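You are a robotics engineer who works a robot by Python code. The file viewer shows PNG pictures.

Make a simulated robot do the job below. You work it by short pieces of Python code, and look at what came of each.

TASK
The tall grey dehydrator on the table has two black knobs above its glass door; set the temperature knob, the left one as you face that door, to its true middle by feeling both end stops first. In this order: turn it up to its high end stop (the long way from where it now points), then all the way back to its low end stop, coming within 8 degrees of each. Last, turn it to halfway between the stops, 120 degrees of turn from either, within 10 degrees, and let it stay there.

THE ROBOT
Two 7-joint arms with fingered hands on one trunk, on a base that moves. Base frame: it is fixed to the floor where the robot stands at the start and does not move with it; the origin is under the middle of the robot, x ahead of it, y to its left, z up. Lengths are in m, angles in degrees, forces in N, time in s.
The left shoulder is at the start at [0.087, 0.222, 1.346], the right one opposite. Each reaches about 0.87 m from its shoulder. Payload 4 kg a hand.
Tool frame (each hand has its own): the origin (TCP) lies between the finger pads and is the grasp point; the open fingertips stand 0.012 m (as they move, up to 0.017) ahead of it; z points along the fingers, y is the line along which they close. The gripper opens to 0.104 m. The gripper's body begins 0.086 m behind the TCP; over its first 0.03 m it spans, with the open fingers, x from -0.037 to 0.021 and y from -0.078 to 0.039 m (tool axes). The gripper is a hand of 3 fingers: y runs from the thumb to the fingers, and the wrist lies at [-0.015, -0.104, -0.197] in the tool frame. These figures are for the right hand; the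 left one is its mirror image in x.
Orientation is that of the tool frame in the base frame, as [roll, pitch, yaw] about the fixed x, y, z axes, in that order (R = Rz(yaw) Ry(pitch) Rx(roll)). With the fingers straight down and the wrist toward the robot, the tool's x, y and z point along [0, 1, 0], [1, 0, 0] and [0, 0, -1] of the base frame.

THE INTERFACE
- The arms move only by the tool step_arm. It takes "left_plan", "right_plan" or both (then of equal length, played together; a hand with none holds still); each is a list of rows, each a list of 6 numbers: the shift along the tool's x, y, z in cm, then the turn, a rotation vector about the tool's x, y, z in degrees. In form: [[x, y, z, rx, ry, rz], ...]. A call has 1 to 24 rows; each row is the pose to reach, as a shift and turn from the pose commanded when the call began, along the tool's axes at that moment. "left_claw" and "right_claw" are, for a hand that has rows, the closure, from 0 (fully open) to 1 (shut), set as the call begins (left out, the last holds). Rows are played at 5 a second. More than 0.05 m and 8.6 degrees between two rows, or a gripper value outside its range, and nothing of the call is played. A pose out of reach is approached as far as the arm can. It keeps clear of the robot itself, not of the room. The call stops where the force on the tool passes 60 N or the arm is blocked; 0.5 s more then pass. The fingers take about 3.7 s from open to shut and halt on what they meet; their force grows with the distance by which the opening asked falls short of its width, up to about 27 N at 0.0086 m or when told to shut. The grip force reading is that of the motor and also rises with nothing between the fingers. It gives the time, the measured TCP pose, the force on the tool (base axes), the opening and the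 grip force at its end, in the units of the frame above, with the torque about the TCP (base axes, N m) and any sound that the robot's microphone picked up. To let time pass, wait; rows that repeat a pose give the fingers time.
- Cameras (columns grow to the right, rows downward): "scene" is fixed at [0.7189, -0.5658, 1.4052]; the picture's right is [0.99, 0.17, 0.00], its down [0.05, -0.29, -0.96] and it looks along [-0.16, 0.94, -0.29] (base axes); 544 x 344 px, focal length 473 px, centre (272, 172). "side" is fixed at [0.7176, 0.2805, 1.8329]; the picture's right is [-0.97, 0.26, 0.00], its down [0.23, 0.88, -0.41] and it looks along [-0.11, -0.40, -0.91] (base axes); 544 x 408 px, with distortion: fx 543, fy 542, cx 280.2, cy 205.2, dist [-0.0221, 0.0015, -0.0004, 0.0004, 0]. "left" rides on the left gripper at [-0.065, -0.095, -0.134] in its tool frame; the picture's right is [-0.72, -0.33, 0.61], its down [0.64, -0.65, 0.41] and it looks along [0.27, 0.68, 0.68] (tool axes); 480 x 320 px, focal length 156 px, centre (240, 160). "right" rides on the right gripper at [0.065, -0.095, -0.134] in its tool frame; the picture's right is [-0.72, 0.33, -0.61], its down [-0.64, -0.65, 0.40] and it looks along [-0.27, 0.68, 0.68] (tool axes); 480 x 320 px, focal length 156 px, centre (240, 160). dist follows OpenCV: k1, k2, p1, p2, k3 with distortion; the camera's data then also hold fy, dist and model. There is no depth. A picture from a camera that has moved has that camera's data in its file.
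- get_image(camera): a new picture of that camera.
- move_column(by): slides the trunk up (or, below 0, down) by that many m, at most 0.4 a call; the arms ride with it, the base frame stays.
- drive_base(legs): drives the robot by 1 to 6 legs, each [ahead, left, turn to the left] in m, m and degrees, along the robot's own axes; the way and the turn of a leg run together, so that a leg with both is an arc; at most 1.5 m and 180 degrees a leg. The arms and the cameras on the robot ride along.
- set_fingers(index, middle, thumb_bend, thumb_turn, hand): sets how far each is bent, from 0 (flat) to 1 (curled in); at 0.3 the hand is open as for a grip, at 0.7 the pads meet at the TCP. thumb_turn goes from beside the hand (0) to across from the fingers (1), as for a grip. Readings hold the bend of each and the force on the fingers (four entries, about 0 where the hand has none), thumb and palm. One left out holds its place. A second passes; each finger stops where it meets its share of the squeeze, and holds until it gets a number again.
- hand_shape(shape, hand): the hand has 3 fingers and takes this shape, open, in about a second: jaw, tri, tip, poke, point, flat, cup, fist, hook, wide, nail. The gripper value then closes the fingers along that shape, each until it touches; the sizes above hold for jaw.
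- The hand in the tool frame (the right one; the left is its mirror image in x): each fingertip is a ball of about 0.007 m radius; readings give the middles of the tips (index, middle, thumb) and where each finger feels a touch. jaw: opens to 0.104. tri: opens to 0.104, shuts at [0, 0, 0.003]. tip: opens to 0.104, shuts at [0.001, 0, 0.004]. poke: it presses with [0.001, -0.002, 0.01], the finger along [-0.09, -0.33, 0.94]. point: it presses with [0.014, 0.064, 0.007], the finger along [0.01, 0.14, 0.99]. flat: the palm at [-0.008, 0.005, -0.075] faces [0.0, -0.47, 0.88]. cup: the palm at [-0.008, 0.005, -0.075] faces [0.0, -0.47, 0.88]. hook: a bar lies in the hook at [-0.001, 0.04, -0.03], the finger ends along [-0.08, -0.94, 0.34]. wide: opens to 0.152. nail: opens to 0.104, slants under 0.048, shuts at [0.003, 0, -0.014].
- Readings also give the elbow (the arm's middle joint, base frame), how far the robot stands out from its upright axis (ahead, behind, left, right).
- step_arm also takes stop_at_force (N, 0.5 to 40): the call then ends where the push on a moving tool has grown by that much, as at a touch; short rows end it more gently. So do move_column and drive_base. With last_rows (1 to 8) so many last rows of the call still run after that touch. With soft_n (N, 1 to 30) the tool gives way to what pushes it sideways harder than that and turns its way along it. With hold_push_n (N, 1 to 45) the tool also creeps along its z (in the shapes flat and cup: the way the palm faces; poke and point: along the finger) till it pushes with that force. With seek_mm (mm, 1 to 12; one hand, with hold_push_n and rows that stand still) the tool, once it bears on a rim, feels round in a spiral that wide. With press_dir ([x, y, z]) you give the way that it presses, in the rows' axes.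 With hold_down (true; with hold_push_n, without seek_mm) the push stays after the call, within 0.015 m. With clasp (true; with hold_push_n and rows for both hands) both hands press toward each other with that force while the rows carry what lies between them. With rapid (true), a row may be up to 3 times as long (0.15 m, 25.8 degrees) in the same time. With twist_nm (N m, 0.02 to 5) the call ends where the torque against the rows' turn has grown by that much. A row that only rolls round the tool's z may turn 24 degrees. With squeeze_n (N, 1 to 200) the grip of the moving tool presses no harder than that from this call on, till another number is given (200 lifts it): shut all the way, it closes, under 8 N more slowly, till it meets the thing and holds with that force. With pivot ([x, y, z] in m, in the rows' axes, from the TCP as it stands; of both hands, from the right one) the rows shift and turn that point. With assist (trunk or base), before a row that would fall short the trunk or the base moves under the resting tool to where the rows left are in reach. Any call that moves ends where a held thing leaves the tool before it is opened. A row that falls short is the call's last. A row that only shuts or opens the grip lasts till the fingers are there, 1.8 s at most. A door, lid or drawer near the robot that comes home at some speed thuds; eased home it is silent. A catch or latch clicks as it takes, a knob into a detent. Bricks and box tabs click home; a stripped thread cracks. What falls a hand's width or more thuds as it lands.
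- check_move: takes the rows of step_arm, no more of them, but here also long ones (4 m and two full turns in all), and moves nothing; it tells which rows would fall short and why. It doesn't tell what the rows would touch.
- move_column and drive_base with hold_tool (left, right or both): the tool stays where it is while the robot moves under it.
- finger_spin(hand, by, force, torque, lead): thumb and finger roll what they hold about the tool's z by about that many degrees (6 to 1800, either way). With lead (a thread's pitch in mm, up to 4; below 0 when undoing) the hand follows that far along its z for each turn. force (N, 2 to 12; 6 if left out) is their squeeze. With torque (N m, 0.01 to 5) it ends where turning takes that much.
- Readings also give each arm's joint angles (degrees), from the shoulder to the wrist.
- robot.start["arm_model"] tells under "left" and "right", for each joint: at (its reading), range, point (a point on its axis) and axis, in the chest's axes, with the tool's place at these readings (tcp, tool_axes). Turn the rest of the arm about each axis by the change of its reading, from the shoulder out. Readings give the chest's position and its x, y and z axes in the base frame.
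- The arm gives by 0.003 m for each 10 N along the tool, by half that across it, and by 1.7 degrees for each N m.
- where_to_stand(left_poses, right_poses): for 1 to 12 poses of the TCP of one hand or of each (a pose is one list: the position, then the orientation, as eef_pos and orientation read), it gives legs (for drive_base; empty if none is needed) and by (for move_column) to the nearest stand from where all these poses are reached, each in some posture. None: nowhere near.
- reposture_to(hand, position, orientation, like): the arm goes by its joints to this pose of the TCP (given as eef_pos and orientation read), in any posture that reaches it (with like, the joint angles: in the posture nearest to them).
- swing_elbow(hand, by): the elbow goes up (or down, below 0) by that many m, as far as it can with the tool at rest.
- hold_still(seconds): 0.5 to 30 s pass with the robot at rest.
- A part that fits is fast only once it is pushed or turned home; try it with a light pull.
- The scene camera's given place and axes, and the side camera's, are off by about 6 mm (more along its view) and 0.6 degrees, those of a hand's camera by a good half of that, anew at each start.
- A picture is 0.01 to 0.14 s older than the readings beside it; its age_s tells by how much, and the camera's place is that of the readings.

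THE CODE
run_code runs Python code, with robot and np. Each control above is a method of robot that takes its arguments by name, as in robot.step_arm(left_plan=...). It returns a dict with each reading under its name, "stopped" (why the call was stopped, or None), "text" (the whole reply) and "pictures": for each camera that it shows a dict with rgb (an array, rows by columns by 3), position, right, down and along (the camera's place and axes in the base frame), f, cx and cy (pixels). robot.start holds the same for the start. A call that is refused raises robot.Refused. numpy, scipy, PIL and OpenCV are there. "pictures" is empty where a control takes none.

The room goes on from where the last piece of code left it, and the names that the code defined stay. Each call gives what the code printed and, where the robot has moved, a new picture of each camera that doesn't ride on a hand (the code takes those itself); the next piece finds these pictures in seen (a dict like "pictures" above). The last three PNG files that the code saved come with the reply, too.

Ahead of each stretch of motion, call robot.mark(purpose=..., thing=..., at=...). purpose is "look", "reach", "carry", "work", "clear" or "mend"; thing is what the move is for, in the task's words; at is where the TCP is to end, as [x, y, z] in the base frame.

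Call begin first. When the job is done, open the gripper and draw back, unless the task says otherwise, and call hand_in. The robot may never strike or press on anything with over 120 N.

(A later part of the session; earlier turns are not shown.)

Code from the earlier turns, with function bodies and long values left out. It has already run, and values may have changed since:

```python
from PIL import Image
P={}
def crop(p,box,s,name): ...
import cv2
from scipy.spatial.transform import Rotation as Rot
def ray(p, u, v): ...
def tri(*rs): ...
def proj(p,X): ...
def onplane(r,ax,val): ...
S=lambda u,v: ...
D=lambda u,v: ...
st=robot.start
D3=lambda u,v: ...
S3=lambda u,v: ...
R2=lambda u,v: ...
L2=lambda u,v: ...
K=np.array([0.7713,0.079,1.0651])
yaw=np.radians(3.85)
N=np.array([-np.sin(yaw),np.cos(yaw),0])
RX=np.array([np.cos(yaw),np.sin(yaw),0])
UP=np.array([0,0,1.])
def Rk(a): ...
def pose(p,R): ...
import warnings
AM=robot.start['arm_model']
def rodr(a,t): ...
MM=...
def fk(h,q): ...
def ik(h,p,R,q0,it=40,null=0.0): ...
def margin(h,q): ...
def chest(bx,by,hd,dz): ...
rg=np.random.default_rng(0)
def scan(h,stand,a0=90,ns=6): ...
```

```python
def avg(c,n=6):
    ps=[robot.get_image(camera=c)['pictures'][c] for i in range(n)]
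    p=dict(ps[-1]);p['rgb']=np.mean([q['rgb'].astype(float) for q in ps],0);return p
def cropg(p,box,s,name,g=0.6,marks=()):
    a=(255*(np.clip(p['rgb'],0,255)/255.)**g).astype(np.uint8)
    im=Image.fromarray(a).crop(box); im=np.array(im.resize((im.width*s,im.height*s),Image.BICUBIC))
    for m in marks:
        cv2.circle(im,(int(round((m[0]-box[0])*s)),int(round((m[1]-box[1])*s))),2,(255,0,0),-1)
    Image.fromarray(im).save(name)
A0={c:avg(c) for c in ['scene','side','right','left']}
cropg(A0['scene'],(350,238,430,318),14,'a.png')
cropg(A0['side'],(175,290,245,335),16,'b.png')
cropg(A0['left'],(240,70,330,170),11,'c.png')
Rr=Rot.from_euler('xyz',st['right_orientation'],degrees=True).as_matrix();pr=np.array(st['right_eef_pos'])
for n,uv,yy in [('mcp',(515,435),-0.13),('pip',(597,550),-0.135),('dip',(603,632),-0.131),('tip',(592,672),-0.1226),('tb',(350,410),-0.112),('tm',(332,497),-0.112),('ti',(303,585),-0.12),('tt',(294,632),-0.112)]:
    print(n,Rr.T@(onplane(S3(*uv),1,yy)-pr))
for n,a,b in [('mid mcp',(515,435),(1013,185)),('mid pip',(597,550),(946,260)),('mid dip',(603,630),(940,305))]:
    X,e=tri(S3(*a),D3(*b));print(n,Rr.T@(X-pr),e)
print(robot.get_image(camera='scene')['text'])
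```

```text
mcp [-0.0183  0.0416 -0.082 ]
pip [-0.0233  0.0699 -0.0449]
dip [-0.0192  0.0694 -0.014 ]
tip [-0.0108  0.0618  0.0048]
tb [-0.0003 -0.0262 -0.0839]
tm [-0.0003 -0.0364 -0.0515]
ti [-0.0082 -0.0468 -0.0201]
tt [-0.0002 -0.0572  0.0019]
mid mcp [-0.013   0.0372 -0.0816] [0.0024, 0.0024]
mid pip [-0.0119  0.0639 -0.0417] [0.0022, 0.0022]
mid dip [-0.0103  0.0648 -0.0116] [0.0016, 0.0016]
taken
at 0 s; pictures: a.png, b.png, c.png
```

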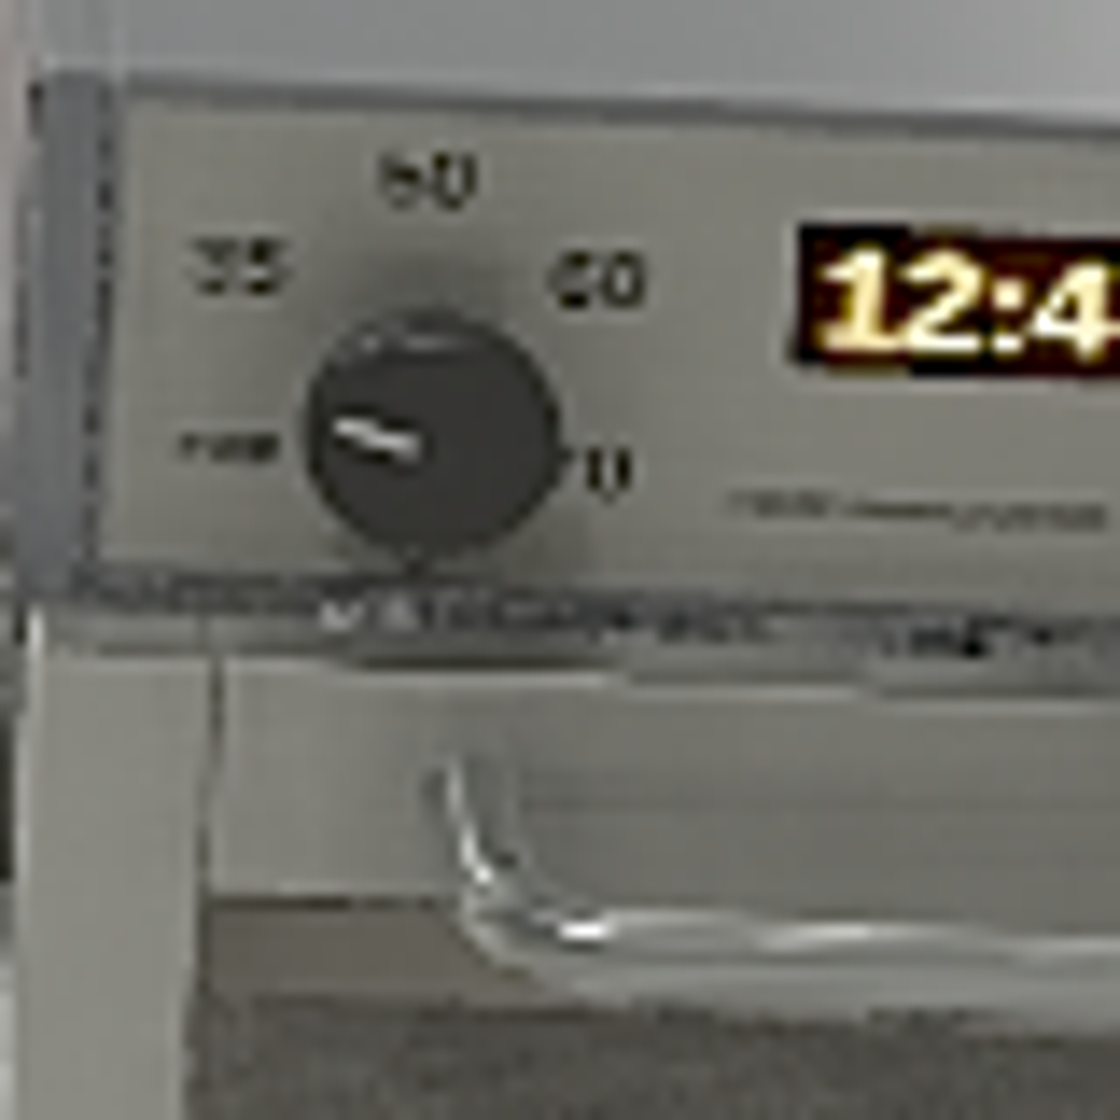

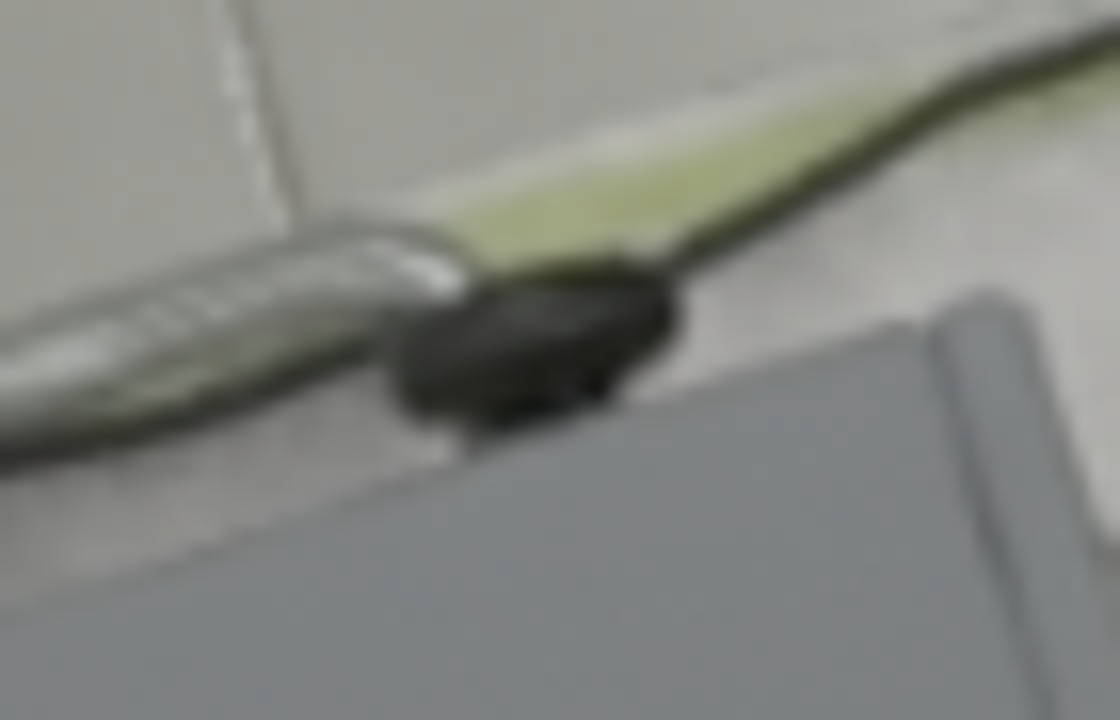

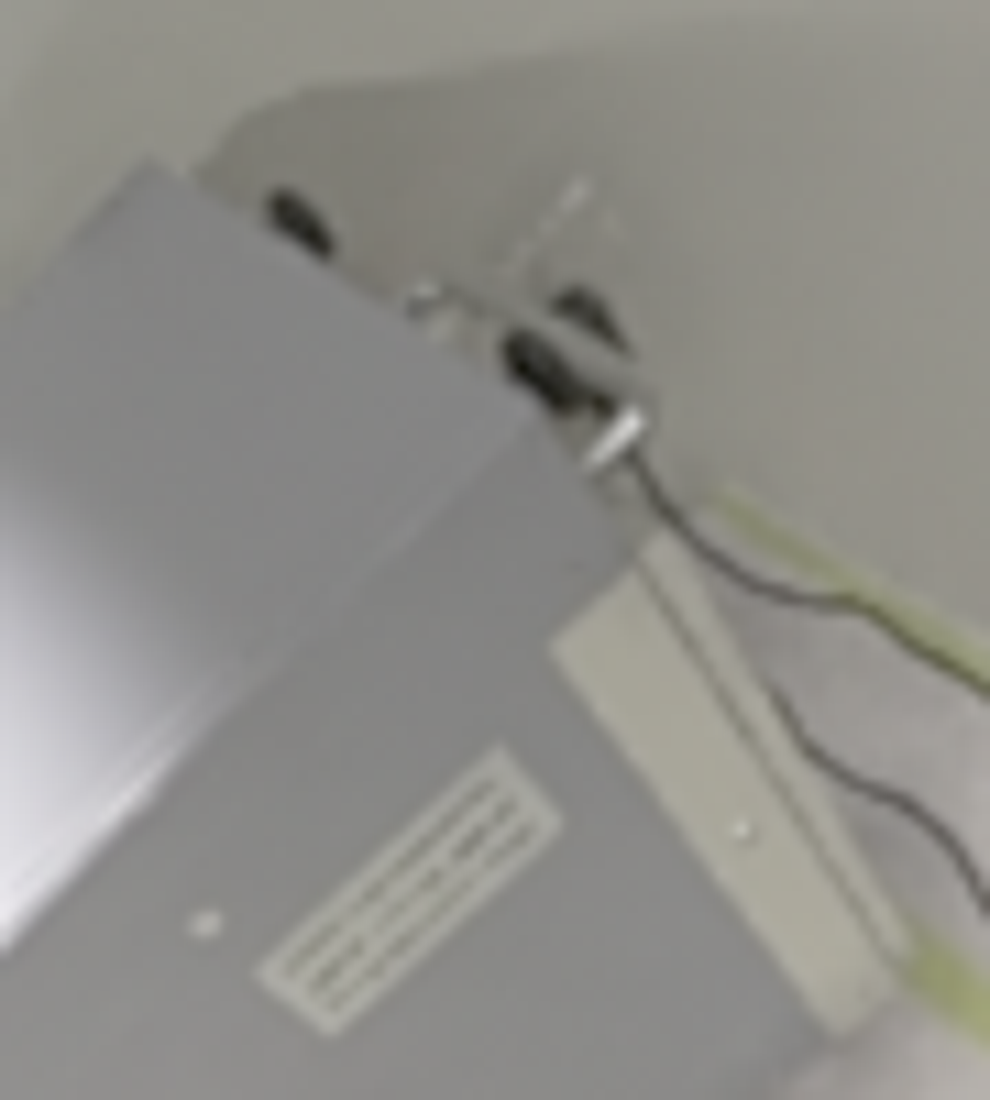

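```python
S14=lambda u,v: ray(P['scene'],350+u/14,238+v/14)
D16=lambda u,v: ray(P['side'],175+u/16,290+v/16)
K,e=tri(S14(433,436),D16(535,338));print('K',K,e)
Kh,e=tri(S14(433,436),ray(P['right'],120+500/8,30+398/8));print('K scene+right',Kh,e)
print('K scene+left',tri(S14(433,436),ray(P['left'],240+545/11,70+370/11)))
B=np.column_stack([RX,N,UP])
def onN(r,d,K0=None):
    K0=K if K0 is None else K0
    o,dd=r; return B.T@(o+dd*((K0+d*N-o)@N)/(dd@N)-K0)
print('width',onN(S14(303,430),0),onN(S14(563,445),0),'top/bottom',onN(S14(436,310),0),onN(S14(428,562),0))
a,b=onN(S14(337,425),-.003),onN(S14(417,447),-.003);print('pointer',a,b,np.degrees(np.arctan2(a[0]-b[0],a[2]-b[2])),np.degrees(np.arctan2(a[0],a[2])))
for n,uv in [('min',(230,447)),('35',(242,265)),('50',(428,180)),('60',(598,282)),('70',(590,472))]:
    x=onN(S14(*uv),0.019);print(n,x,np.degrees(np.arctan2(x[0],x[2])),np.hypot(x[0],x[2]))
for d in [-.02,-.025,-.03]:
    print('bar',d,onN(S14(800,968),d),onN(D16(150,350),d))
print('post',onN(S14(470,775),0.011),onN(S14(490,890),-.012))
print('door top',onN(S14(400,668),0.009))
for n,uv in [('a',(390,380)),('b',(682,300)),('front',(520,272)),('back',(550,400))]:
    print(n,B.T@(onplane(D16(*uv),2,K[2])-K))
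print('plug', tri(D(165,290),ray(P['right'],120+672/8,30+612/8)),'plate',tri(D(40,155),ray(P['right'],120+780/8,30+600/8)))
```

```text
K [0.7714 0.0794 1.0652] [0.0011, 0.0011]
K scene+right [0.7729 0.0846 1.0626] [0.0001, 0.0001]
K scene+left (array([0.7732, 0.0827, 1.0641]), [0.0007, 0.0007])
width [-0.0125  0.     -0.    ] [ 0.0146  0.     -0.0003] top/bottom [0.0004 0.     0.0147] [ 0.0015  0.     -0.0149]
pointer [-0.0094 -0.003   0.0024] [-0.001  -0.003   0.0002] -75.8723310079051 -75.86687990710887
min [-0.0177  0.019  -0.0126] -125.44384040892967 0.021709025052433925
35 [-0.0177  0.019   0.0094] -62.052880008345745 0.019990550849290856
50 [0.0014 0.019  0.0204] 3.9307216645367395 0.02049209126211839
60 [0.0201 0.019  0.0093] 65.2155055674029 0.022171630722397823
70 [ 0.0209  0.019  -0.0135] 122.80925322484684 0.024904083837122046
bar -0.02 [ 0.0396 -0.02   -0.0489] [ 0.0353 -0.02   -0.0367]
bar -0.025 [ 0.0385 -0.025  -0.0458] [ 0.037  -0.025  -0.0546]
bar -0.03 [ 0.0374 -0.03   -0.0426] [ 0.0386 -0.03   -0.0726]
post [ 0.0094  0.011  -0.0467] [ 0.0087 -0.012  -0.0466]
door top [ 0.0008  0.009  -0.0329]
a [ 0.0122 -0.0003  0.    ]
b [-0.0144  0.001   0.    ]
front [-0.0014 -0.0061  0.    ]
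back [-0.0008  0.0059  0.    ]
plug (array([0.9536, 0.0254, 0.9008]), [0.0038, 0.0038]) plate (array([ 0.9731, -0.0108,  0.9398]), [0.003, 0.003])
at 0 s; pictures: none, as the robot has not moved
```

```python
K=np.array([0.7725,0.0825,1.064])
def cur(r,h='right'): return np.array(r[h+'_eef_pos']),Rot.from_euler('xyz',r[h+'_orientation'],degrees=True).as_matrix()
def row(p0,R0,p,R): return [float(v) for v in np.r_[100*R0.T@(p-p0),Rot.from_matrix(R0.T@R).as_rotvec(degrees=True)]]
def emu(stand,poses):
    bx,by,hd,dz=stand;Rc=rodr([0,0,1],np.radians(hd))
    rows=[row(pr,Rr,Rc.T@(p-np.array([bx,by,dz])),Rc.T@R) for p,R in poses]
    return robot.check_move(right_plan=rows)
for stand in [(0.03,-0.2,50,-.15),(0.05,-0.25,55,-.1),(0.08,-0.28,60,-.1),(0.1,-0.3,60,0)]:
    r=emu(stand,[(K-0.08*N,Rk(0))]+[(K,Rk(a)) for a in [0,30,60,90,115,80,40,0,-30]])
    print(stand,r['text'])
print(r.keys())
for stand in [(0.35,-0.45,45,-.1),(0.3,-0.45,70,-.1),(0.4,-0.55,90,-.1)]:
    r=emu(stand,[(K-0.08*N,Rk(-45)),(K-0.04*N,Rk(-95))]+[(K,Rk(a)) for a in [-95,-60,-30,0,30,60,90,110,80,40,0,-40,-80,-120,-150]])
    print(stand,r['text'])
```

```text
(0.03, -0.2, 50, -0.15) right hand would fall short: row 10 (row 10: the arm is stretched; short by 0.002 m and 7.0 degrees; the last pose is in reach with the trunk moved by -0.05 m; with assist the robot looks for a place from which the rows are in reach)
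right fingertips at the last pose, as now bent (base frame): [[0.672, -0.362, 1.262], [0.682, -0.372, 1.272], [0.715, -0.409, 1.164]]
(0.05, -0.25, 55, -0.1) right hand would fall short: row 10 (row 10: the arm is stretched; short by 0.001 m and 13.0 degrees; the last pose is in reach with the trunk moved by -0.05 m; with assist the robot looks for a place from which the rows are in reach)
right fingertips at the last pose, as now bent (base frame): [[0.667, -0.374, 1.212], [0.677, -0.385, 1.222], [0.706, -0.424, 1.114]]
(0.08, -0.28, 60, -0.1) every row is in reach
right fingertips at the last pose, as now bent (base frame): [[0.643, -0.39, 1.212], [0.652, -0.401, 1.221], [0.678, -0.443, 1.114]]
(0.1, -0.3, 60, 0) right hand would fall short: row 10 (row 10: the arm is stretched; short by 0.001 m and 33.0 degrees; the last pose is in reach with the trunk moved by -0.05 m; with assist the robot looks for a place from which the rows are in reach)
right fingertips at the last pose, as now bent (base frame): [[0.651, -0.363, 1.112], [0.659, -0.374, 1.122], [0.685, -0.416, 1.014]]
dict_keys(['stopped', 'text', 'right hand would fall short', 'right fingertips at the last pose, as now bent (base frame)', 'pictures'])
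(0.35, -0.45, 45, -0.1) right hand would fall short: row 8 (row 8: the arm would meet the robot's body; short by 0.0 m and 15.0 degrees; another posture of the arm reaches the last pose; with assist the robot looks for a place from which the rows are in reach)
right fingertips at the last pose, as now bent (base frame): [[0.659, 0.094, 1.113], [0.648, 0.105, 1.12], [0.698, 0.058, 1.217]]
(0.3, -0.45, 70, -0.1) every row is in reach
right fingertips at the last pose, as now bent (base frame): [[0.655, -0.24, 1.112], [0.649, -0.226, 1.12], [0.675, -0.29, 1.216]]
(0.4, -0.55, 90, -0.1) every row is in reach
right fingertips at the last pose, as now bent (base frame): [[0.634, -0.35, 1.112], [0.633, -0.335, 1.119], [0.636, -0.403, 1.216]]
at 0 s; pictures: scene, side
```

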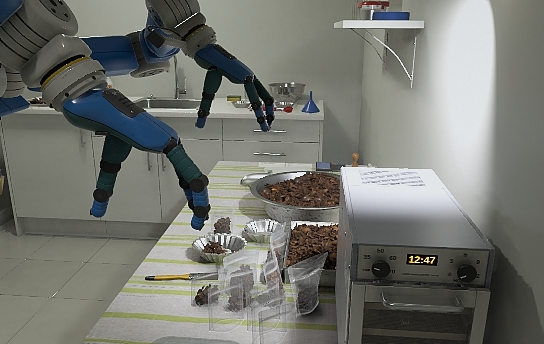

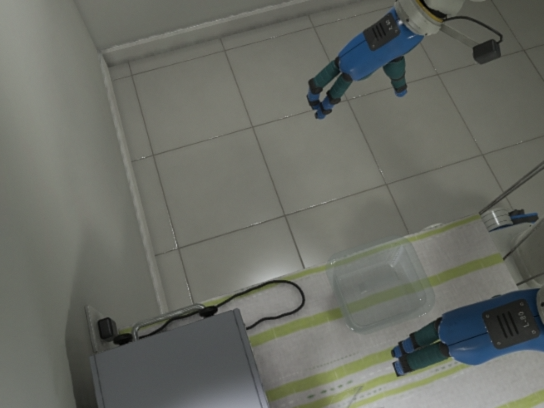

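```python
from scipy.spatial.transform import Slerp
def wallgap(p): return (np.array([0.973,-0.01,0])-p)@RX
def sim(stand,null=0.05,verbose=False,ag=-95):
    c,Rc=chest(*stand);q=MM['right']['at'].copy();p0,R0,_,_=fk('right',q)
    p1,R1=Rc.T@(K-0.06*N-c),Rc.T@Rk(ag);sl=Slerp([0,1],Rot.from_matrix([R0,R1]))
    for t in np.linspace(0,1,21)[1:]: q,e=ik('right',p0+t*(p1-p0),sl(t).as_matrix(),q,12,null)
    seq=list(range(ag,111,5))+list(range(105,-151,-5));mm=99;me=0;md=0;wg=9
    q,e=ik('right',Rc.T@(K-c),Rc.T@Rk(ag),q,30,null)
    for i,a in enumerate(seq):
        q2,e=ik('right',Rc.T@(K-c),Rc.T@Rk(a),q,10,null);md=max(md,np.abs(q2-q).max());q=q2
        pts=fk('right',q)[2]@Rc.T+c;mm=min(mm,margin('right',q));me=max(me,e);wg=min(wg,wallgap(pts[3]))
        if verbose and i%5==0: print(a,q.round(),'elbow',pts[3].round(2),'wrist',pts[5].round(3),round(wallgap(pts[5]),3),round(e,4))
    return round(mm),round(me,4),round(md),round(wg,3),round(np.degrees(Rot.from_matrix(R0.T@R1).magnitude()))
for stand in [(0.2,-0.4,70,-.1),(0.2,-0.42,80,-.1),(0.25,-0.45,75,-.1),(0.3,-0.45,70,-.1),(0.3,-0.5,80,-.1),(0.3,-0.5,90,-.1),(0.3,-0.5,90,0),(0.4,-0.55,90,-.1)]:
    r=emu(stand,[(K-0.06*N,Rk(-95))]+[(K,Rk(a)) for a in [-95,-60,-30,0,30,60,90,115,80,40,0,-40,-80,-120,-155,-90,-20]])
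    print(stand,sim(stand),r['text'].split('\n')[0][:200])
sim((0.3,-0.45,70,-.1),verbose=True)
```

```text
(0.2, -0.4, 70, -0.1) (1, np.float64(0.131), 17, np.float64(0.239), 138) every row is in reach
(0.2, -0.42, 80, -0.1) (1, np.float64(0.1367), 20, np.float64(0.242), 131) every row is in reach
(0.25, -0.45, 75, -0.1) (1, np.float64(0.0811), 10, np.float64(0.194), 134) every row is in reach
(0.3, -0.45, 70, -0.1) (1, np.float64(0.037), 7, np.float64(0.145), 138) every row is in reach
(0.3, -0.5, 80, -0.1) (1, np.float64(0.0419), 8, np.float64(0.153), 131) every row is in reach
(0.3, -0.5, 90, -0.1) (1, np.float64(0.0516), 10, np.float64(0.16), 125) right hand would fall short: row 9 (row 9: joint 5 at its end (1 is at the shoulder); short by 0.001 m and 7.0 degrees; another posture of the arm reaches the last pose; with assist the robot looks fo
(0.3, -0.5, 90, 0) (1, np.float64(0.1109), 14, np.float64(0.165), 125) every row is in reach
(0.4, -0.55, 90, -0.1) (1, np.float64(0.0001), 8, np.float64(0.064), 125) every row is in reach
-95 [  73.   77. -104.   86. -138.  -51.  131.] elbow [ 0.85 -0.37  1.27] wrist [ 0.888 -0.107  1.088] 0.091 0.0
-70 [  68.   73. -104.   81. -125.  -65.  140.] elbow [ 0.85 -0.35  1.24] wrist [ 0.889 -0.107  1.042] 0.091 0.0
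-45 [  62.   69. -101.   79. -112.  -73.  152.] elbow [ 0.84 -0.35  1.21] wrist [ 0.87  -0.109  1.001] 0.109 0.0
-20 [  56.   66.  -95.   82. -100.  -77.  163.] elbow [ 0.84 -0.35  1.19] wrist [ 0.836 -0.111  0.971] 0.144 0.0
5 [ 50.  65. -86.  87. -88. -77. 171.] elbow [ 0.84 -0.36  1.16] wrist [ 0.792 -0.114  0.959] 0.188 0.0069
30 [ 35.  61. -65.  95. -80. -68. 171.] elbow [ 0.83 -0.39  1.11] wrist [ 0.747 -0.117  0.966] 0.233 0.0365
55 [ 15.  45. -32. 102. -73. -47. 171.] elbow [ 0.77 -0.43  1.02] wrist [ 0.709 -0.12   0.992] 0.271 0.0063
80 [  9.  31. -17. 109. -46. -40. 154.] elbow [ 0.71 -0.44  0.97] wrist [ 0.686 -0.121  1.031] 0.294 0.0
105 [ 10.  20.  -7. 114. -19. -48. 139.] elbow [ 0.66 -0.41  0.94] wrist [ 0.681 -0.121  1.076] 0.299 0.0
90 [  7.  13.  -3. 111. -29. -35. 129.] elbow [ 0.63 -0.41  0.93] wrist [ 0.682 -0.121  1.049] 0.298 0.0
65 [  6.   3.   5. 104. -51. -10. 122.] elbow [ 0.58 -0.41  0.92] wrist [ 0.698 -0.12   1.006] 0.282 0.0
40 [ 11.  -7.  21.  97. -57.  21.  99.] elbow [ 0.53 -0.37  0.93] wrist [ 0.73  -0.118  0.974] 0.249 0.0
15 [ 14.  -2.  24.  89. -51.  39.  77.] elbow [ 0.57 -0.36  0.93] wrist [ 0.773 -0.115  0.959] 0.206 0.0
-10 [ 16.   6.  23.  82. -51.  53.  60.] elbow [ 0.62 -0.36  0.94] wrist [ 0.819 -0.112  0.964] 0.161 0.0
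-35 [ 19.  15.  20.  79. -55.  63.  46.] elbow [ 0.66 -0.36  0.96] wrist [ 0.858 -0.11   0.987] 0.122 0.0
-60 [ 20.  23.  16.  79. -60.  68.  33.] elbow [ 0.7  -0.37  0.97] wrist [ 0.883 -0.108  1.025] 0.096 0.0
-85 [ 21.  30.  11.  82. -68.  69.  23.] elbow [ 0.73 -0.38  0.99] wrist [ 0.891 -0.107  1.07 ] 0.089 0.0
-110 [ 21.  38.   5.  88. -78.  66.  15.] elbow [ 0.76 -0.39  1.02] wrist [ 0.878 -0.108  1.114] 0.101 0.0
-135 [ 21.  45.  -2.  96. -91.  62.  10.] elbow [ 0.79 -0.41  1.04] wrist [ 0.849 -0.11   1.148] 0.131 0.0
at 0 s; pictures: scene, side
```

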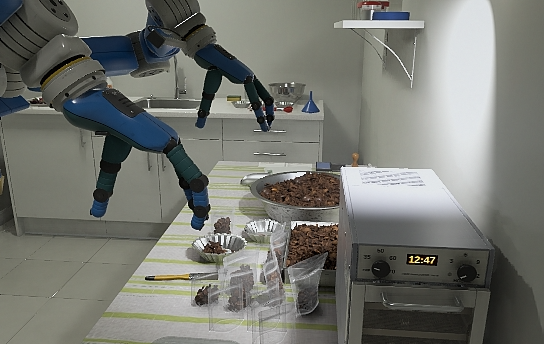

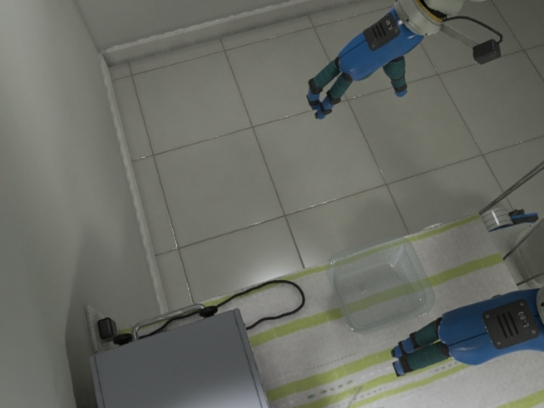

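```python
def sim2(stand,null=0.02,verbose=False,ag=-100,q0=(21,33,9,84,-72,68,20)):
    c,Rc=chest(*stand)
    seq=list(range(ag,111,5))+list(range(105,-156,-5));mm=99;me=0;md=0;wg=9;j6=99
    q,e=ik('right',Rc.T@(K-c),Rc.T@Rk(ag),q0,30,0);qs=q.copy()
    for i,a in enumerate(seq):
        q2,e=ik('right',Rc.T@(K-c),Rc.T@Rk(a),q,10,null);md=max(md,np.abs(q2-q).max());q=q2
        pts=fk('right',q)[2]@Rc.T+c;mm=min(mm,margin('right',q));me=max(me,e);wg=min(wg,wallgap(pts[3]));j6=min(j6,q[5])
        if verbose and i%6==0: print(a,q.round(),'elbow',pts[3].round(2),'wrist',pts[5].round(3),round(e,4))
    return dict(m=round(mm),e=round(float(me),4),d=round(md),wall=round(float(wg),3),j6=round(j6),q=qs.round())
for stand in [(0.3,-0.5,80,0),(0.33,-0.55,80,0),(0.35,-0.6,80,0),(0.35,-0.55,90,0),(0.35,-0.6,90,0),(0.35,-0.65,90,0),(0.38,-0.6,90,0),(0.38,-0.6,90,-.1),(0.35,-0.55,70,0),(0.35,-0.5,60,0)]:
    print(stand,sim2(stand))
sim2((0.36,-0.58,85,0),verbose=True)
```

```text
(0.3, -0.5, 80, 0) {'m': 10, 'e': 0.0, 'd': 5, 'wall': 0.217, 'j6': -28, 'q': array([ 15.,  33.,  15.,  71., -72.,  69.,   1.])}
(0.33, -0.55, 80, 0) {'m': 3, 'e': 0.0, 'd': 5, 'wall': 0.194, 'j6': -23, 'q': array([ 22.,  30.,  11.,  66., -75.,  66.,   0.])}
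(0.35, -0.6, 80, 0) {'m': 1, 'e': 0.0156, 'd': 5, 'wall': 0.19, 'j6': -18, 'q': array([ 31.,  28.,   8.,  56., -76.,  64.,  -3.])}
(0.35, -0.55, 90, 0) {'m': 3, 'e': 0.0, 'd': 5, 'wall': 0.173, 'j6': -25, 'q': array([  9.,  33.,  20.,  77., -73.,  63.,   3.])}
(0.35, -0.6, 90, 0) {'m': 5, 'e': 0.0, 'd': 5, 'wall': 0.182, 'j6': -22, 'q': array([ 18.,  34.,  18.,  65., -74.,  63.,   0.])}
(0.35, -0.65, 90, 0) {'m': 8, 'e': 0.0007, 'd': 5, 'wall': 0.201, 'j6': -17, 'q': array([ 29.,  34.,  16.,  49., -74.,  65.,  -6.])}
(0.38, -0.6, 90, 0) {'m': 1, 'e': 0.0203, 'd': 5, 'wall': 0.159, 'j6': -20, 'q': array([ 16.,  31.,  16.,  71., -76.,  60.,   3.])}
(0.38, -0.6, 90, -0.1) {'m': 1, 'e': 0.0, 'd': 4, 'wall': 0.139, 'j6': -36, 'q': array([ 17.,  38.,  15.,  82., -78.,  58.,  20.])}
(0.35, -0.55, 70, 0) {'m': 1, 'e': 0.0429, 'd': 9, 'wall': 0.206, 'j6': -19, 'q': array([ 33.,  22.,   1.,  59., -78.,  64.,  -1.])}
(0.35, -0.5, 60, 0) {'m': 1, 'e': 0.0506, 'd': 10, 'wall': 0.197, 'j6': -21, 'q': array([ 34.,  17.,  -6.,  62., -78.,  65.,  -1.])}
-100 [ 20.  30.  13.  68. -76.  62.   2.] elbow [ 0.76 -0.4   1.09] wrist [ 0.886 -0.108  1.097] 0.0
-70 [ 22.  25.  19.  58. -61.  67.   9.] elbow [ 0.74 -0.39  1.08] wrist [ 0.889 -0.107  1.042] 0.0
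-40 [ 24.  19.  25.  51. -48.  68.  20.] elbow [ 0.71 -0.38  1.08] wrist [ 0.864 -0.109  0.994] 0.0
-10 [ 23.  11.  29.  53. -37.  62.  34.] elbow [ 0.67 -0.38  1.06] wrist [ 0.819 -0.112  0.964] 0.0
20 [ 20.   2.  32.  61. -28.  48.  48.] elbow [ 0.62 -0.39  1.05] wrist [ 0.764 -0.116  0.961] 0.0
50 [ 18.  -7.  32.  73. -18.  28.  60.] elbow [ 0.57 -0.4   1.04] wrist [ 0.716 -0.119  0.985] 0.0
80 [ 19. -15.  36.  84.  -8.   4.  68.] elbow [ 0.53 -0.4   1.05] wrist [ 0.686 -0.121  1.031] 0.0
110 [ 27. -22.  46.  94.  -7. -21.  80.] elbow [ 0.49 -0.37  1.07] wrist [ 0.69  -0.122  1.088] 0.0127
80 [ 20. -16.  36.  85. -13.   4.  73.] elbow [ 0.53 -0.4   1.05] wrist [ 0.686 -0.121  1.031] 0.0
50 [ 19.  -7.  33.  73. -20.  28.  62.] elbow [ 0.57 -0.4   1.04] wrist [ 0.716 -0.119  0.985] 0.0
20 [ 20.   2.  31.  61. -27.  47.  48.] elbow [ 0.62 -0.39  1.05] wrist [ 0.764 -0.116  0.961] 0.0
-10 [ 22.  12.  27.  53. -35.  61.  33.] elbow [ 0.67 -0.38  1.06] wrist [ 0.819 -0.112  0.964] 0.0
-40 [ 23.  20.  22.  51. -45.  67.  19.] elbow [ 0.71 -0.38  1.08] wrist [ 0.864 -0.109  0.994] 0.0
-70 [ 22.  27.  15.  58. -56.  66.   7.] elbow [ 0.75 -0.39  1.09] wrist [ 0.889 -0.107  1.042] 0.0
-100 [ 19.  34.   8.  68. -70.  59.   1.] elbow [ 0.77 -0.41  1.1 ] wrist [ 0.886 -0.108  1.097] 0.0
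-130 [ 17.  42.  -1.  80. -89.  50.   1.] elbow [ 0.81 -0.43  1.12] wrist [ 0.856 -0.11   1.143] 0.0
at 0 s; pictures: none, as the robot has not moved
```

```python
stand=(0.35,-0.56,88,0)
c,Rc=chest(*stand)
AG=-100
pready=Rc.T@(K-0.11*N-np.array([stand[0],stand[1],0]));Rready=Rc.T@Rk(AG)
c0,_=chest(0,0,0,0)
qg,e=ik('right',Rc.T@(K-c),Rready,(21,38,5,84,-78,64,10),40,0);print(qg.round(),e)
qr,e=ik('right',pready-c0,Rready,qg,40,0);print(pready,qr.round(),e,fk('right',qr)[2][3]+c0)
for t in np.linspace(0,1,9):
    p,R,pts,_=fk('right',MM['right']['at']*(1-t)+qr*t);print(round(t,2),(p+c0).round(2),(pts[3]+c0).round(2),R[:,2].round(2))
def leg(s0,s1):
    th=np.radians(s1[2]-s0[2]);d=rodr([0,0,1],-np.radians(s0[2]))[:2,:2]@(np.array(s1[:2])-s0[:2])
    V=np.eye(2) if abs(th)<1e-6 else np.array([[np.sin(th),-(1-np.cos(th))],[1-np.cos(th),np.sin(th)]])/th
    return [float(v) for v in np.linalg.solve(V,d)]+[float(np.degrees(th))]
def along(s0,l,t):
    th=np.radians(l[2])*t+1e-9;V=np.array([[np.sin(th),-(1-np.cos(th))],[1-np.cos(th),np.sin(th)]])/th
    return np.r_[np.array(s0[:2])+rodr([0,0,1],np.radians(s0[2]))[:2,:2]@V@(np.array(l[:2])*t),s0[2]+l[2]*t]
way=[(0,0,0),(-0.05,-0.22,30),stand[:3]]
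for s0,s1 in zip(way,way[1:]):
    l=leg(s0,s1);print('leg',np.round(l,3))
    for t in np.linspace(0,1,6):
        s=along(s0,l,t);Rz=rodr([0,0,1],np.radians(s[2]))[:2,:2]
        print(s.round(2),'corner',(Rz.T@(np.array([0.19,-0.055])-s[:2])).round(2),'leg',(Rz.T@(np.array([0.26,0.02])-s[:2])).round(2),'tcp',(s[:2]+Rz@pready[:2]).round(2))
print([onplane(ray(P['side'],544,v),2,0).round(2) for v in (0,100,200)])
for sd in [stand,(0.3,-0.5,80,0),(0.25,-0.48,80,0)]:
    r=emu(sd,[(K-0.06*N,Rk(AG))]+[(K,Rk(a)) for a in [-100,-70,-40,-10,20,40,60,80,100,110,80,60,40,0,-40,-80,-120,-155,-90,-20]])
    print(sd,r['text'].split('\n')[0][:200])
```

```text
[ 12.  34.  15.  74. -71.  61.   2.] 1.8957757400855018e-05
[ 0.5474 -0.411   1.064 ] [ -6.  34.  21.  92. -67.  62.   4.] 5.573741406372252e-06 [ 0.0624 -0.4146  1.0766]
0.0 [ 0.5  -0.11  1.21] [ 0.29 -0.4   1.54] [ 0.  0. -1.]
0.12 [ 0.53 -0.01  1.24] [ 0.32 -0.4   1.48] [ 0.18  0.21 -0.96]
0.25 [0.55 0.07 1.28] [ 0.35 -0.4   1.42] [ 0.33  0.46 -0.82]
0.38 [0.56 0.09 1.34] [ 0.35 -0.41  1.34] [ 0.48  0.66 -0.57]
0.5 [0.59 0.05 1.38] [ 0.33 -0.42  1.27] [ 0.64  0.71 -0.27]
0.62 [ 0.62 -0.03  1.38] [ 0.29 -0.42  1.2 ] [ 0.79  0.61 -0.01]
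0.75 [ 0.64 -0.14  1.32] [ 0.23 -0.43  1.14] [0.89 0.43 0.14]
0.88 [ 0.63 -0.27  1.21] [ 0.15 -0.42  1.1 ] [0.96 0.25 0.15]
1.0 [ 0.55 -0.41  1.06] [ 0.06 -0.41  1.08] [ 0.99  0.1  -0.  ]
leg [-0.106 -0.202 30.   ]
[0. 0. 0.] corner [ 0.19 -0.06] leg [0.26 0.02] tcp [ 0.55 -0.41]
[-0.02 -0.04  6.  ] corner [ 0.21 -0.04] leg [0.28 0.03] tcp [ 0.57 -0.39]
[-0.03 -0.08 12.  ] corner [ 0.23 -0.02] leg [0.31 0.04] tcp [ 0.59 -0.37]
[-0.04 -0.13 18.  ] corner [ 0.25 -0.  ] leg [0.34 0.05] tcp [ 0.6  -0.35]
[-0.05 -0.17 24.  ] corner [0.27 0.01] leg [0.36 0.05] tcp [ 0.62 -0.33]
[-0.05 -0.22 30.  ] corner [0.29 0.02] leg [0.39 0.05] tcp [ 0.63 -0.3 ]
leg [-0.089 -0.541 58.   ]
[-0.05 -0.22 30.  ] corner [0.29 0.02] leg [0.39 0.05] tcp [ 0.63 -0.3 ]
[-0.   -0.32 41.6 ] corner [0.32 0.07] leg [0.42 0.08] tcp [ 0.68 -0.26]
[ 0.07 -0.4  53.2 ] corner [0.35 0.11] leg [0.46 0.1 ] tcp [ 0.72 -0.21]
[ 0.15 -0.48 64.8 ] corner [0.4  0.14] leg [0.49 0.11] tcp [ 0.75 -0.15]
[ 0.25 -0.53 76.4 ] corner [0.45 0.17] leg [0.54 0.11] tcp [ 0.77 -0.09]
[ 0.35 -0.56 88.  ] corner [0.5  0.18] leg [0.58 0.11] tcp [ 0.78 -0.03]
[array([-0.9, -1.2,  0. ]), array([-0.66, -0.7 ,  0.  ]), array([-0.45, -0.29, -0.  ])]
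(0.35, -0.56, 88, 0) every row is in reach
(0.3, -0.5, 80, 0) every row is in reach
(0.25, -0.48, 80, 0) every row is in reach
at 0 s; pictures: scene, side
```

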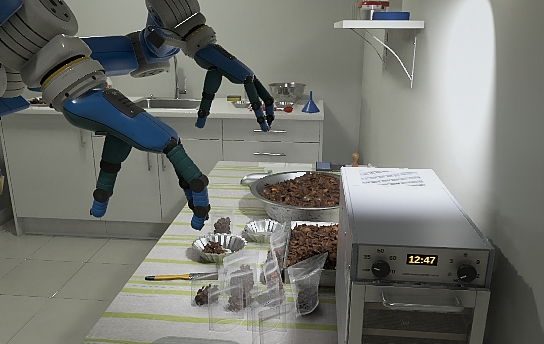

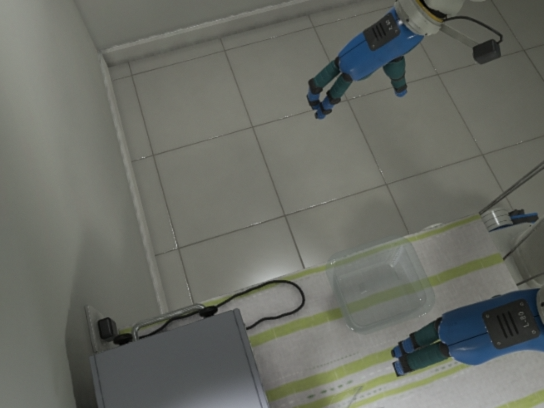

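```python
def show(r,h='right'):
    print('t',r['time_s'],'stopped',r['stopped'])
    for k in ['eef_pos','orientation','wrist_force','moment','gripper_width','finger_force','finger forces','fingertips','joint angles','elbow']:
        print(' ',k,r.get(h+'_'+k))
    for k in r:
        if not k.startswith(('left_','right_')) and k not in('text','pictures','time_s','stopped','chest axes'): print(' ',k,r[k])
qr,e=ik('right',pready-c0,Rready,(0,46,2,92,-82,62,10),40,0);print(qr.round(),fk('right',qr)[2][3]+c0)
po=pose(pready,Rready);print(po)
robot.mark(purpose='reach',thing='temperature knob',at=po[:3])
try:
    r=robot.reposture_to(hand='right',position=po[:3],orientation=po[3:],like=[float(v) for v in qr]);show(r)
except robot.Refused as ex: print('refused',ex)
```

```text
[ -8.  38.  18.  92. -62.  58.   2.] [ 0.0563 -0.43    1.0888]
[0.5474265081227859, -0.4110313879216665, 1.064, -89.99999999999993, 80.00000000000001, -84.14999999999993]
t 5.4 stopped None
  eef_pos [0.5469, -0.4123, 1.065]
  orientation [-90.7, 80.0, -84.6]
  wrist_force [0.0, 0.7, 0.3]
  moment [0.0, -0.02, 0.01]
  gripper_width 0.1037
  finger_force 0.0
  finger forces [0.1, 0.0, 0.0, 0.1, 0.1, 0.0]
  fingertips [[0.006, 0.0582, 0.0031], [-0.0108, 0.0591, 0.0048], [-0.0001, -0.059, 0.0022]]
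  joint angles [-8.4, 39.4, 17.0, 92.7, -60.3, 57.4, 2.0]
  elbow [0.0524, -0.4367, 1.094]
  trunk travel left (down, up) [-0.753, 0.187]
  robot x, y, heading [-0.0003, 0.0005, -0.1]
  stands out [0.593, 0.306, 0.574, 0.59]
  chest position [0.0021, 0.0006, 1.3369]
at 5 s; pictures: scene, side
```

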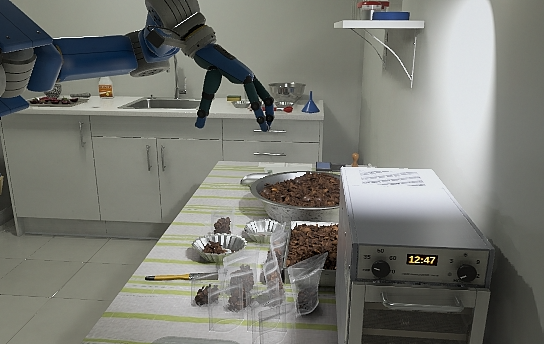

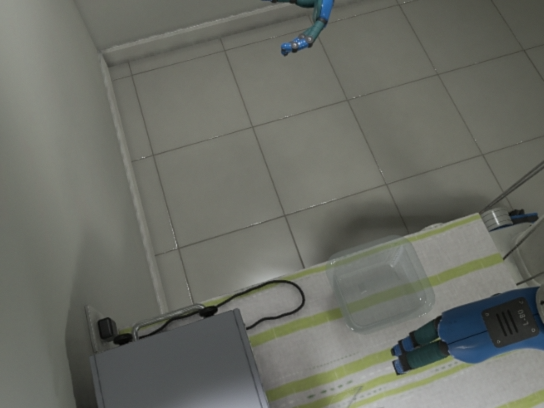

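```python
last=r
pr,Rr=pready.copy(),Rready.copy()
H1=avg('right',3);print({k:v for k,v in H1.items() if k!='rgb'})
cropg(H1,(0,0,480,320),3,'a.png',0.8,[proj(H1,K)])
for sd in [stand,(0.315,-0.56,88,0),(0.33,-0.53,90,0),(0.3,-0.5,80,0),(0.33,-0.6,88,0)]:
    r=emu(sd,[(K-0.04*N,Rk(AG))]+[(K,Rk(a)) for a in [-100,-70,-40,-10,20,40,60,80,100,115,80,60,40,0,-40,-80,-120,-160,-90,-20]])
    print(sd,r['text'].split('\n')[0][:200])
```

```text
{'position': array([ 0.4247, -0.5281,  1.0177]), 'right': array([-0.6539,  0.3799,  0.6544]), 'down': array([ 0.4611, -0.4856,  0.7427]), 'along': array([0.5999, 0.7874, 0.1424]), 'f': 156.0, 'cx': 240.0, 'cy': 160.0, 'age_s': 0.09}
(0.35, -0.56, 88, 0) every row is in reach
(0.315, -0.56, 88, 0) every row is in reach
(0.33, -0.53, 90, 0) every row is in reach
(0.3, -0.5, 80, 0) every row is in reach
(0.33, -0.6, 88, 0) every row is in reach
at 5 s; pictures: scene, side, a.png
```

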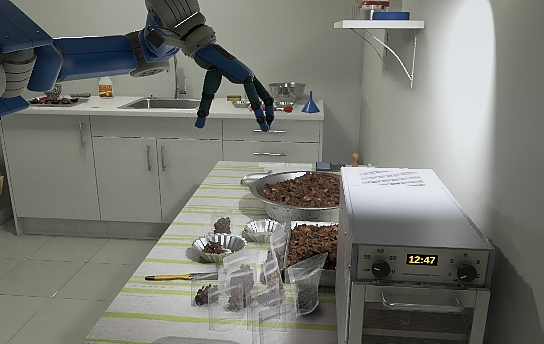

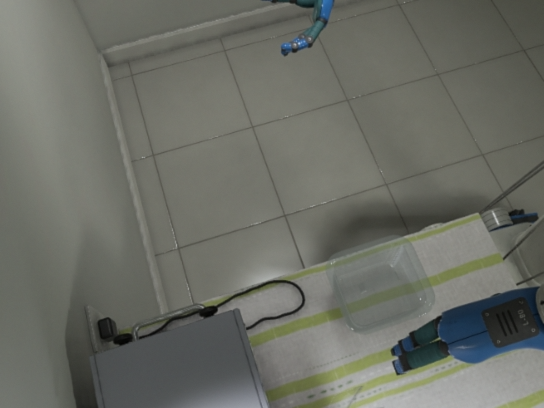

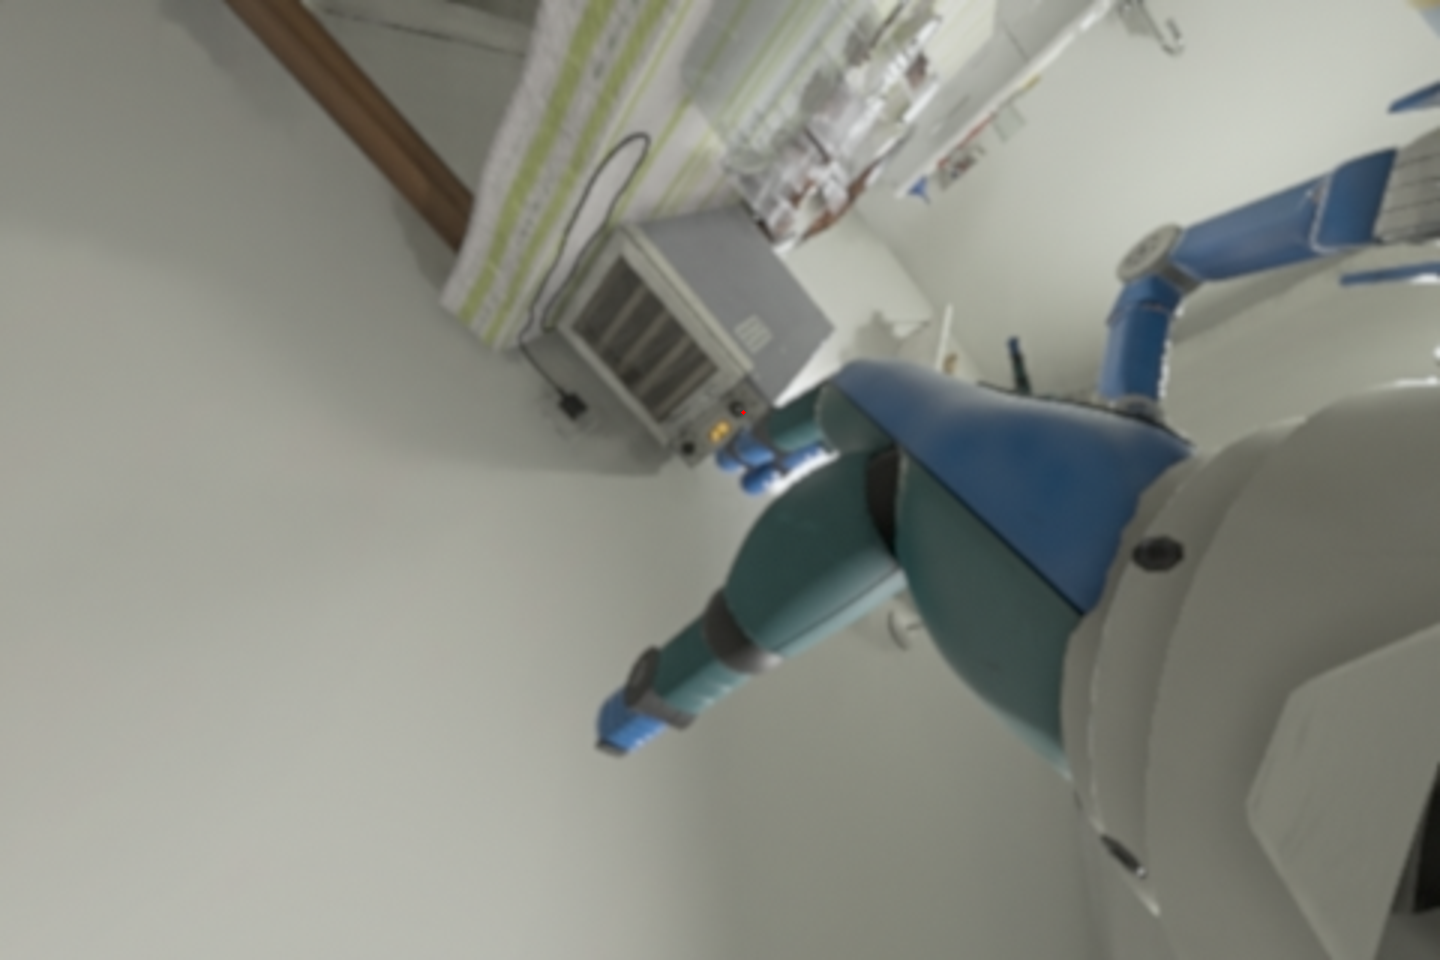

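```python
H=lambda u,v: ray(H1,u/3,v/3)
print('plug',tri(D(165,290),H(571,405)),'plate corner',tri(D(40,155),H(562,440)))
print('table far corner',onplane(H(500,350),0,0.975),'leg',onplane(H(400,160),0,0.92),onplane(H(280,15),0,0.92))
way=[(0,0,-0.1),(-0.06,-0.22,30),(0.32,-0.56,88)]
legs=[leg(a,b) for a,b in zip(way,way[1:])];print(legs)
end=np.array([0.32,-0.56,0])+rodr([0,0,1],np.radians(88))@pready
robot.mark(purpose='reach',thing='temperature knob',at=[float(v) for v in end])
last=robot.drive_base(legs=legs);show(last)
H2=avg('right',4);S2=avg('scene',4);D2=avg('side',4)
cropg(H2,(0,0,480,320),3,'a.png',0.8,[proj(H2,K)])
```

```text
plug (array([0.9607, 0.0162, 0.8823]), [0.0007, 0.0007]) plate corner (array([ 0.9835, -0.0239,  0.9148]), [0.0025, 0.0025])
table far corner [ 0.975  -0.0029  0.7553] leg [0.92   0.0538 0.4675] [0.92   0.0695 0.225 ]
[[-0.11605375924146416, -0.19935935351725834, 30.100000000000005], [-0.09993503704792775, -0.5228777062970983, 58.00000000000001]]
t 10.6 stopped None
  eef_pos [0.742, -0.0041, 1.0644]
  orientation [-91.1, 79.9, 4.4]
  wrist_force [0.0, 0.1, -0.5]
  moment [0.02, 0.01, -0.02]
  gripper_width 0.1037
  finger_force 0.0
  finger forces [0.0, 0.0, 0.0, 0.1, 0.1, 0.0]
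  fingertips [[0.006, 0.0582, 0.0031], [-0.0108, 0.0591, 0.0048], [-0.0001, -0.059, 0.0022]]
  joint angles [-8.3, 39.4, 17.0, 92.5, -60.3, 57.5, 1.9]
  elbow [0.759, -0.4999, 1.0952]
  trunk travel left (down, up) [-0.752, 0.188]
  robot x, y, heading [0.3243, -0.5456, 89.6]
  stands out [0.593, 0.343, 0.573, 0.591]
  chest position [0.3254, -0.5454, 1.3362]
  cut short leg 2
at 11 s; pictures: scene, side, a.png
```

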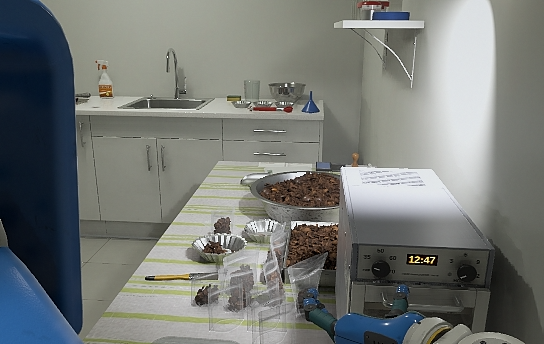

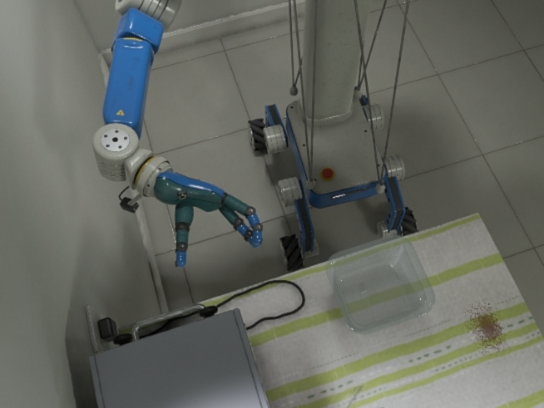

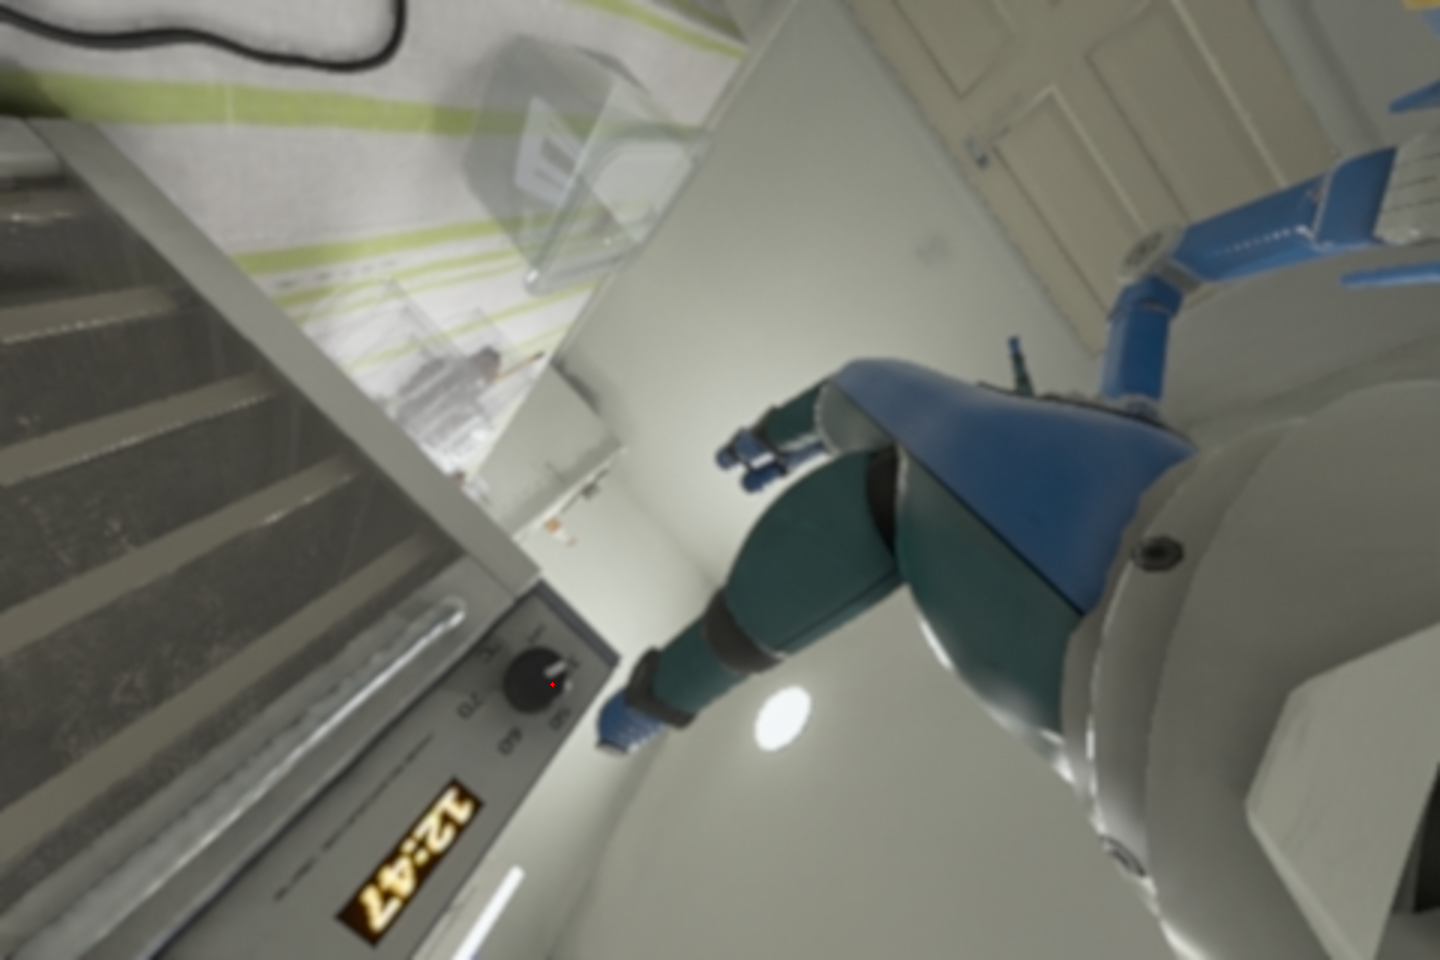

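```python
print([l for l in last['text'].split('\n') if not l.startswith(('left_','right_'))])
def tips(r,h='right'):
    p,R=cur(r,h);return [p+R@np.array(t) for t in r[h+'_fingertips']]
T2=tips(last);r2=last
cropg(S2,(285,235,445,335),9,'a.png',0.7,[proj(S2,X) for X in T2+[K]])
cropg(D2,(150,210,290,330),10,'b.png',0.7,[proj(D2,X) for X in T2+[K]])
cropg(H2,(140,130,280,270),9,'c.png',0.7,[proj(H2,X) for X in T2+[K]])
```

```text
['time_s: 10.6', 'trunk travel left (down, up): [-0.752, 0.188]', 'robot x, y, heading: [0.3243, -0.5456, 89.6]', 'stands out: [0.593, 0.343, 0.573, 0.591]', 'chest position: [0.3254, -0.5454, 1.3362]', 'chest axes: [[0.0116, 0.9999, -0.0019], [-0.9999, 0.0116, 0.0011], [0.0012, 0.0018, 1.0]]', 'cut short: leg 2']
at 11 s; pictures: a.png, b.png, c.png
```

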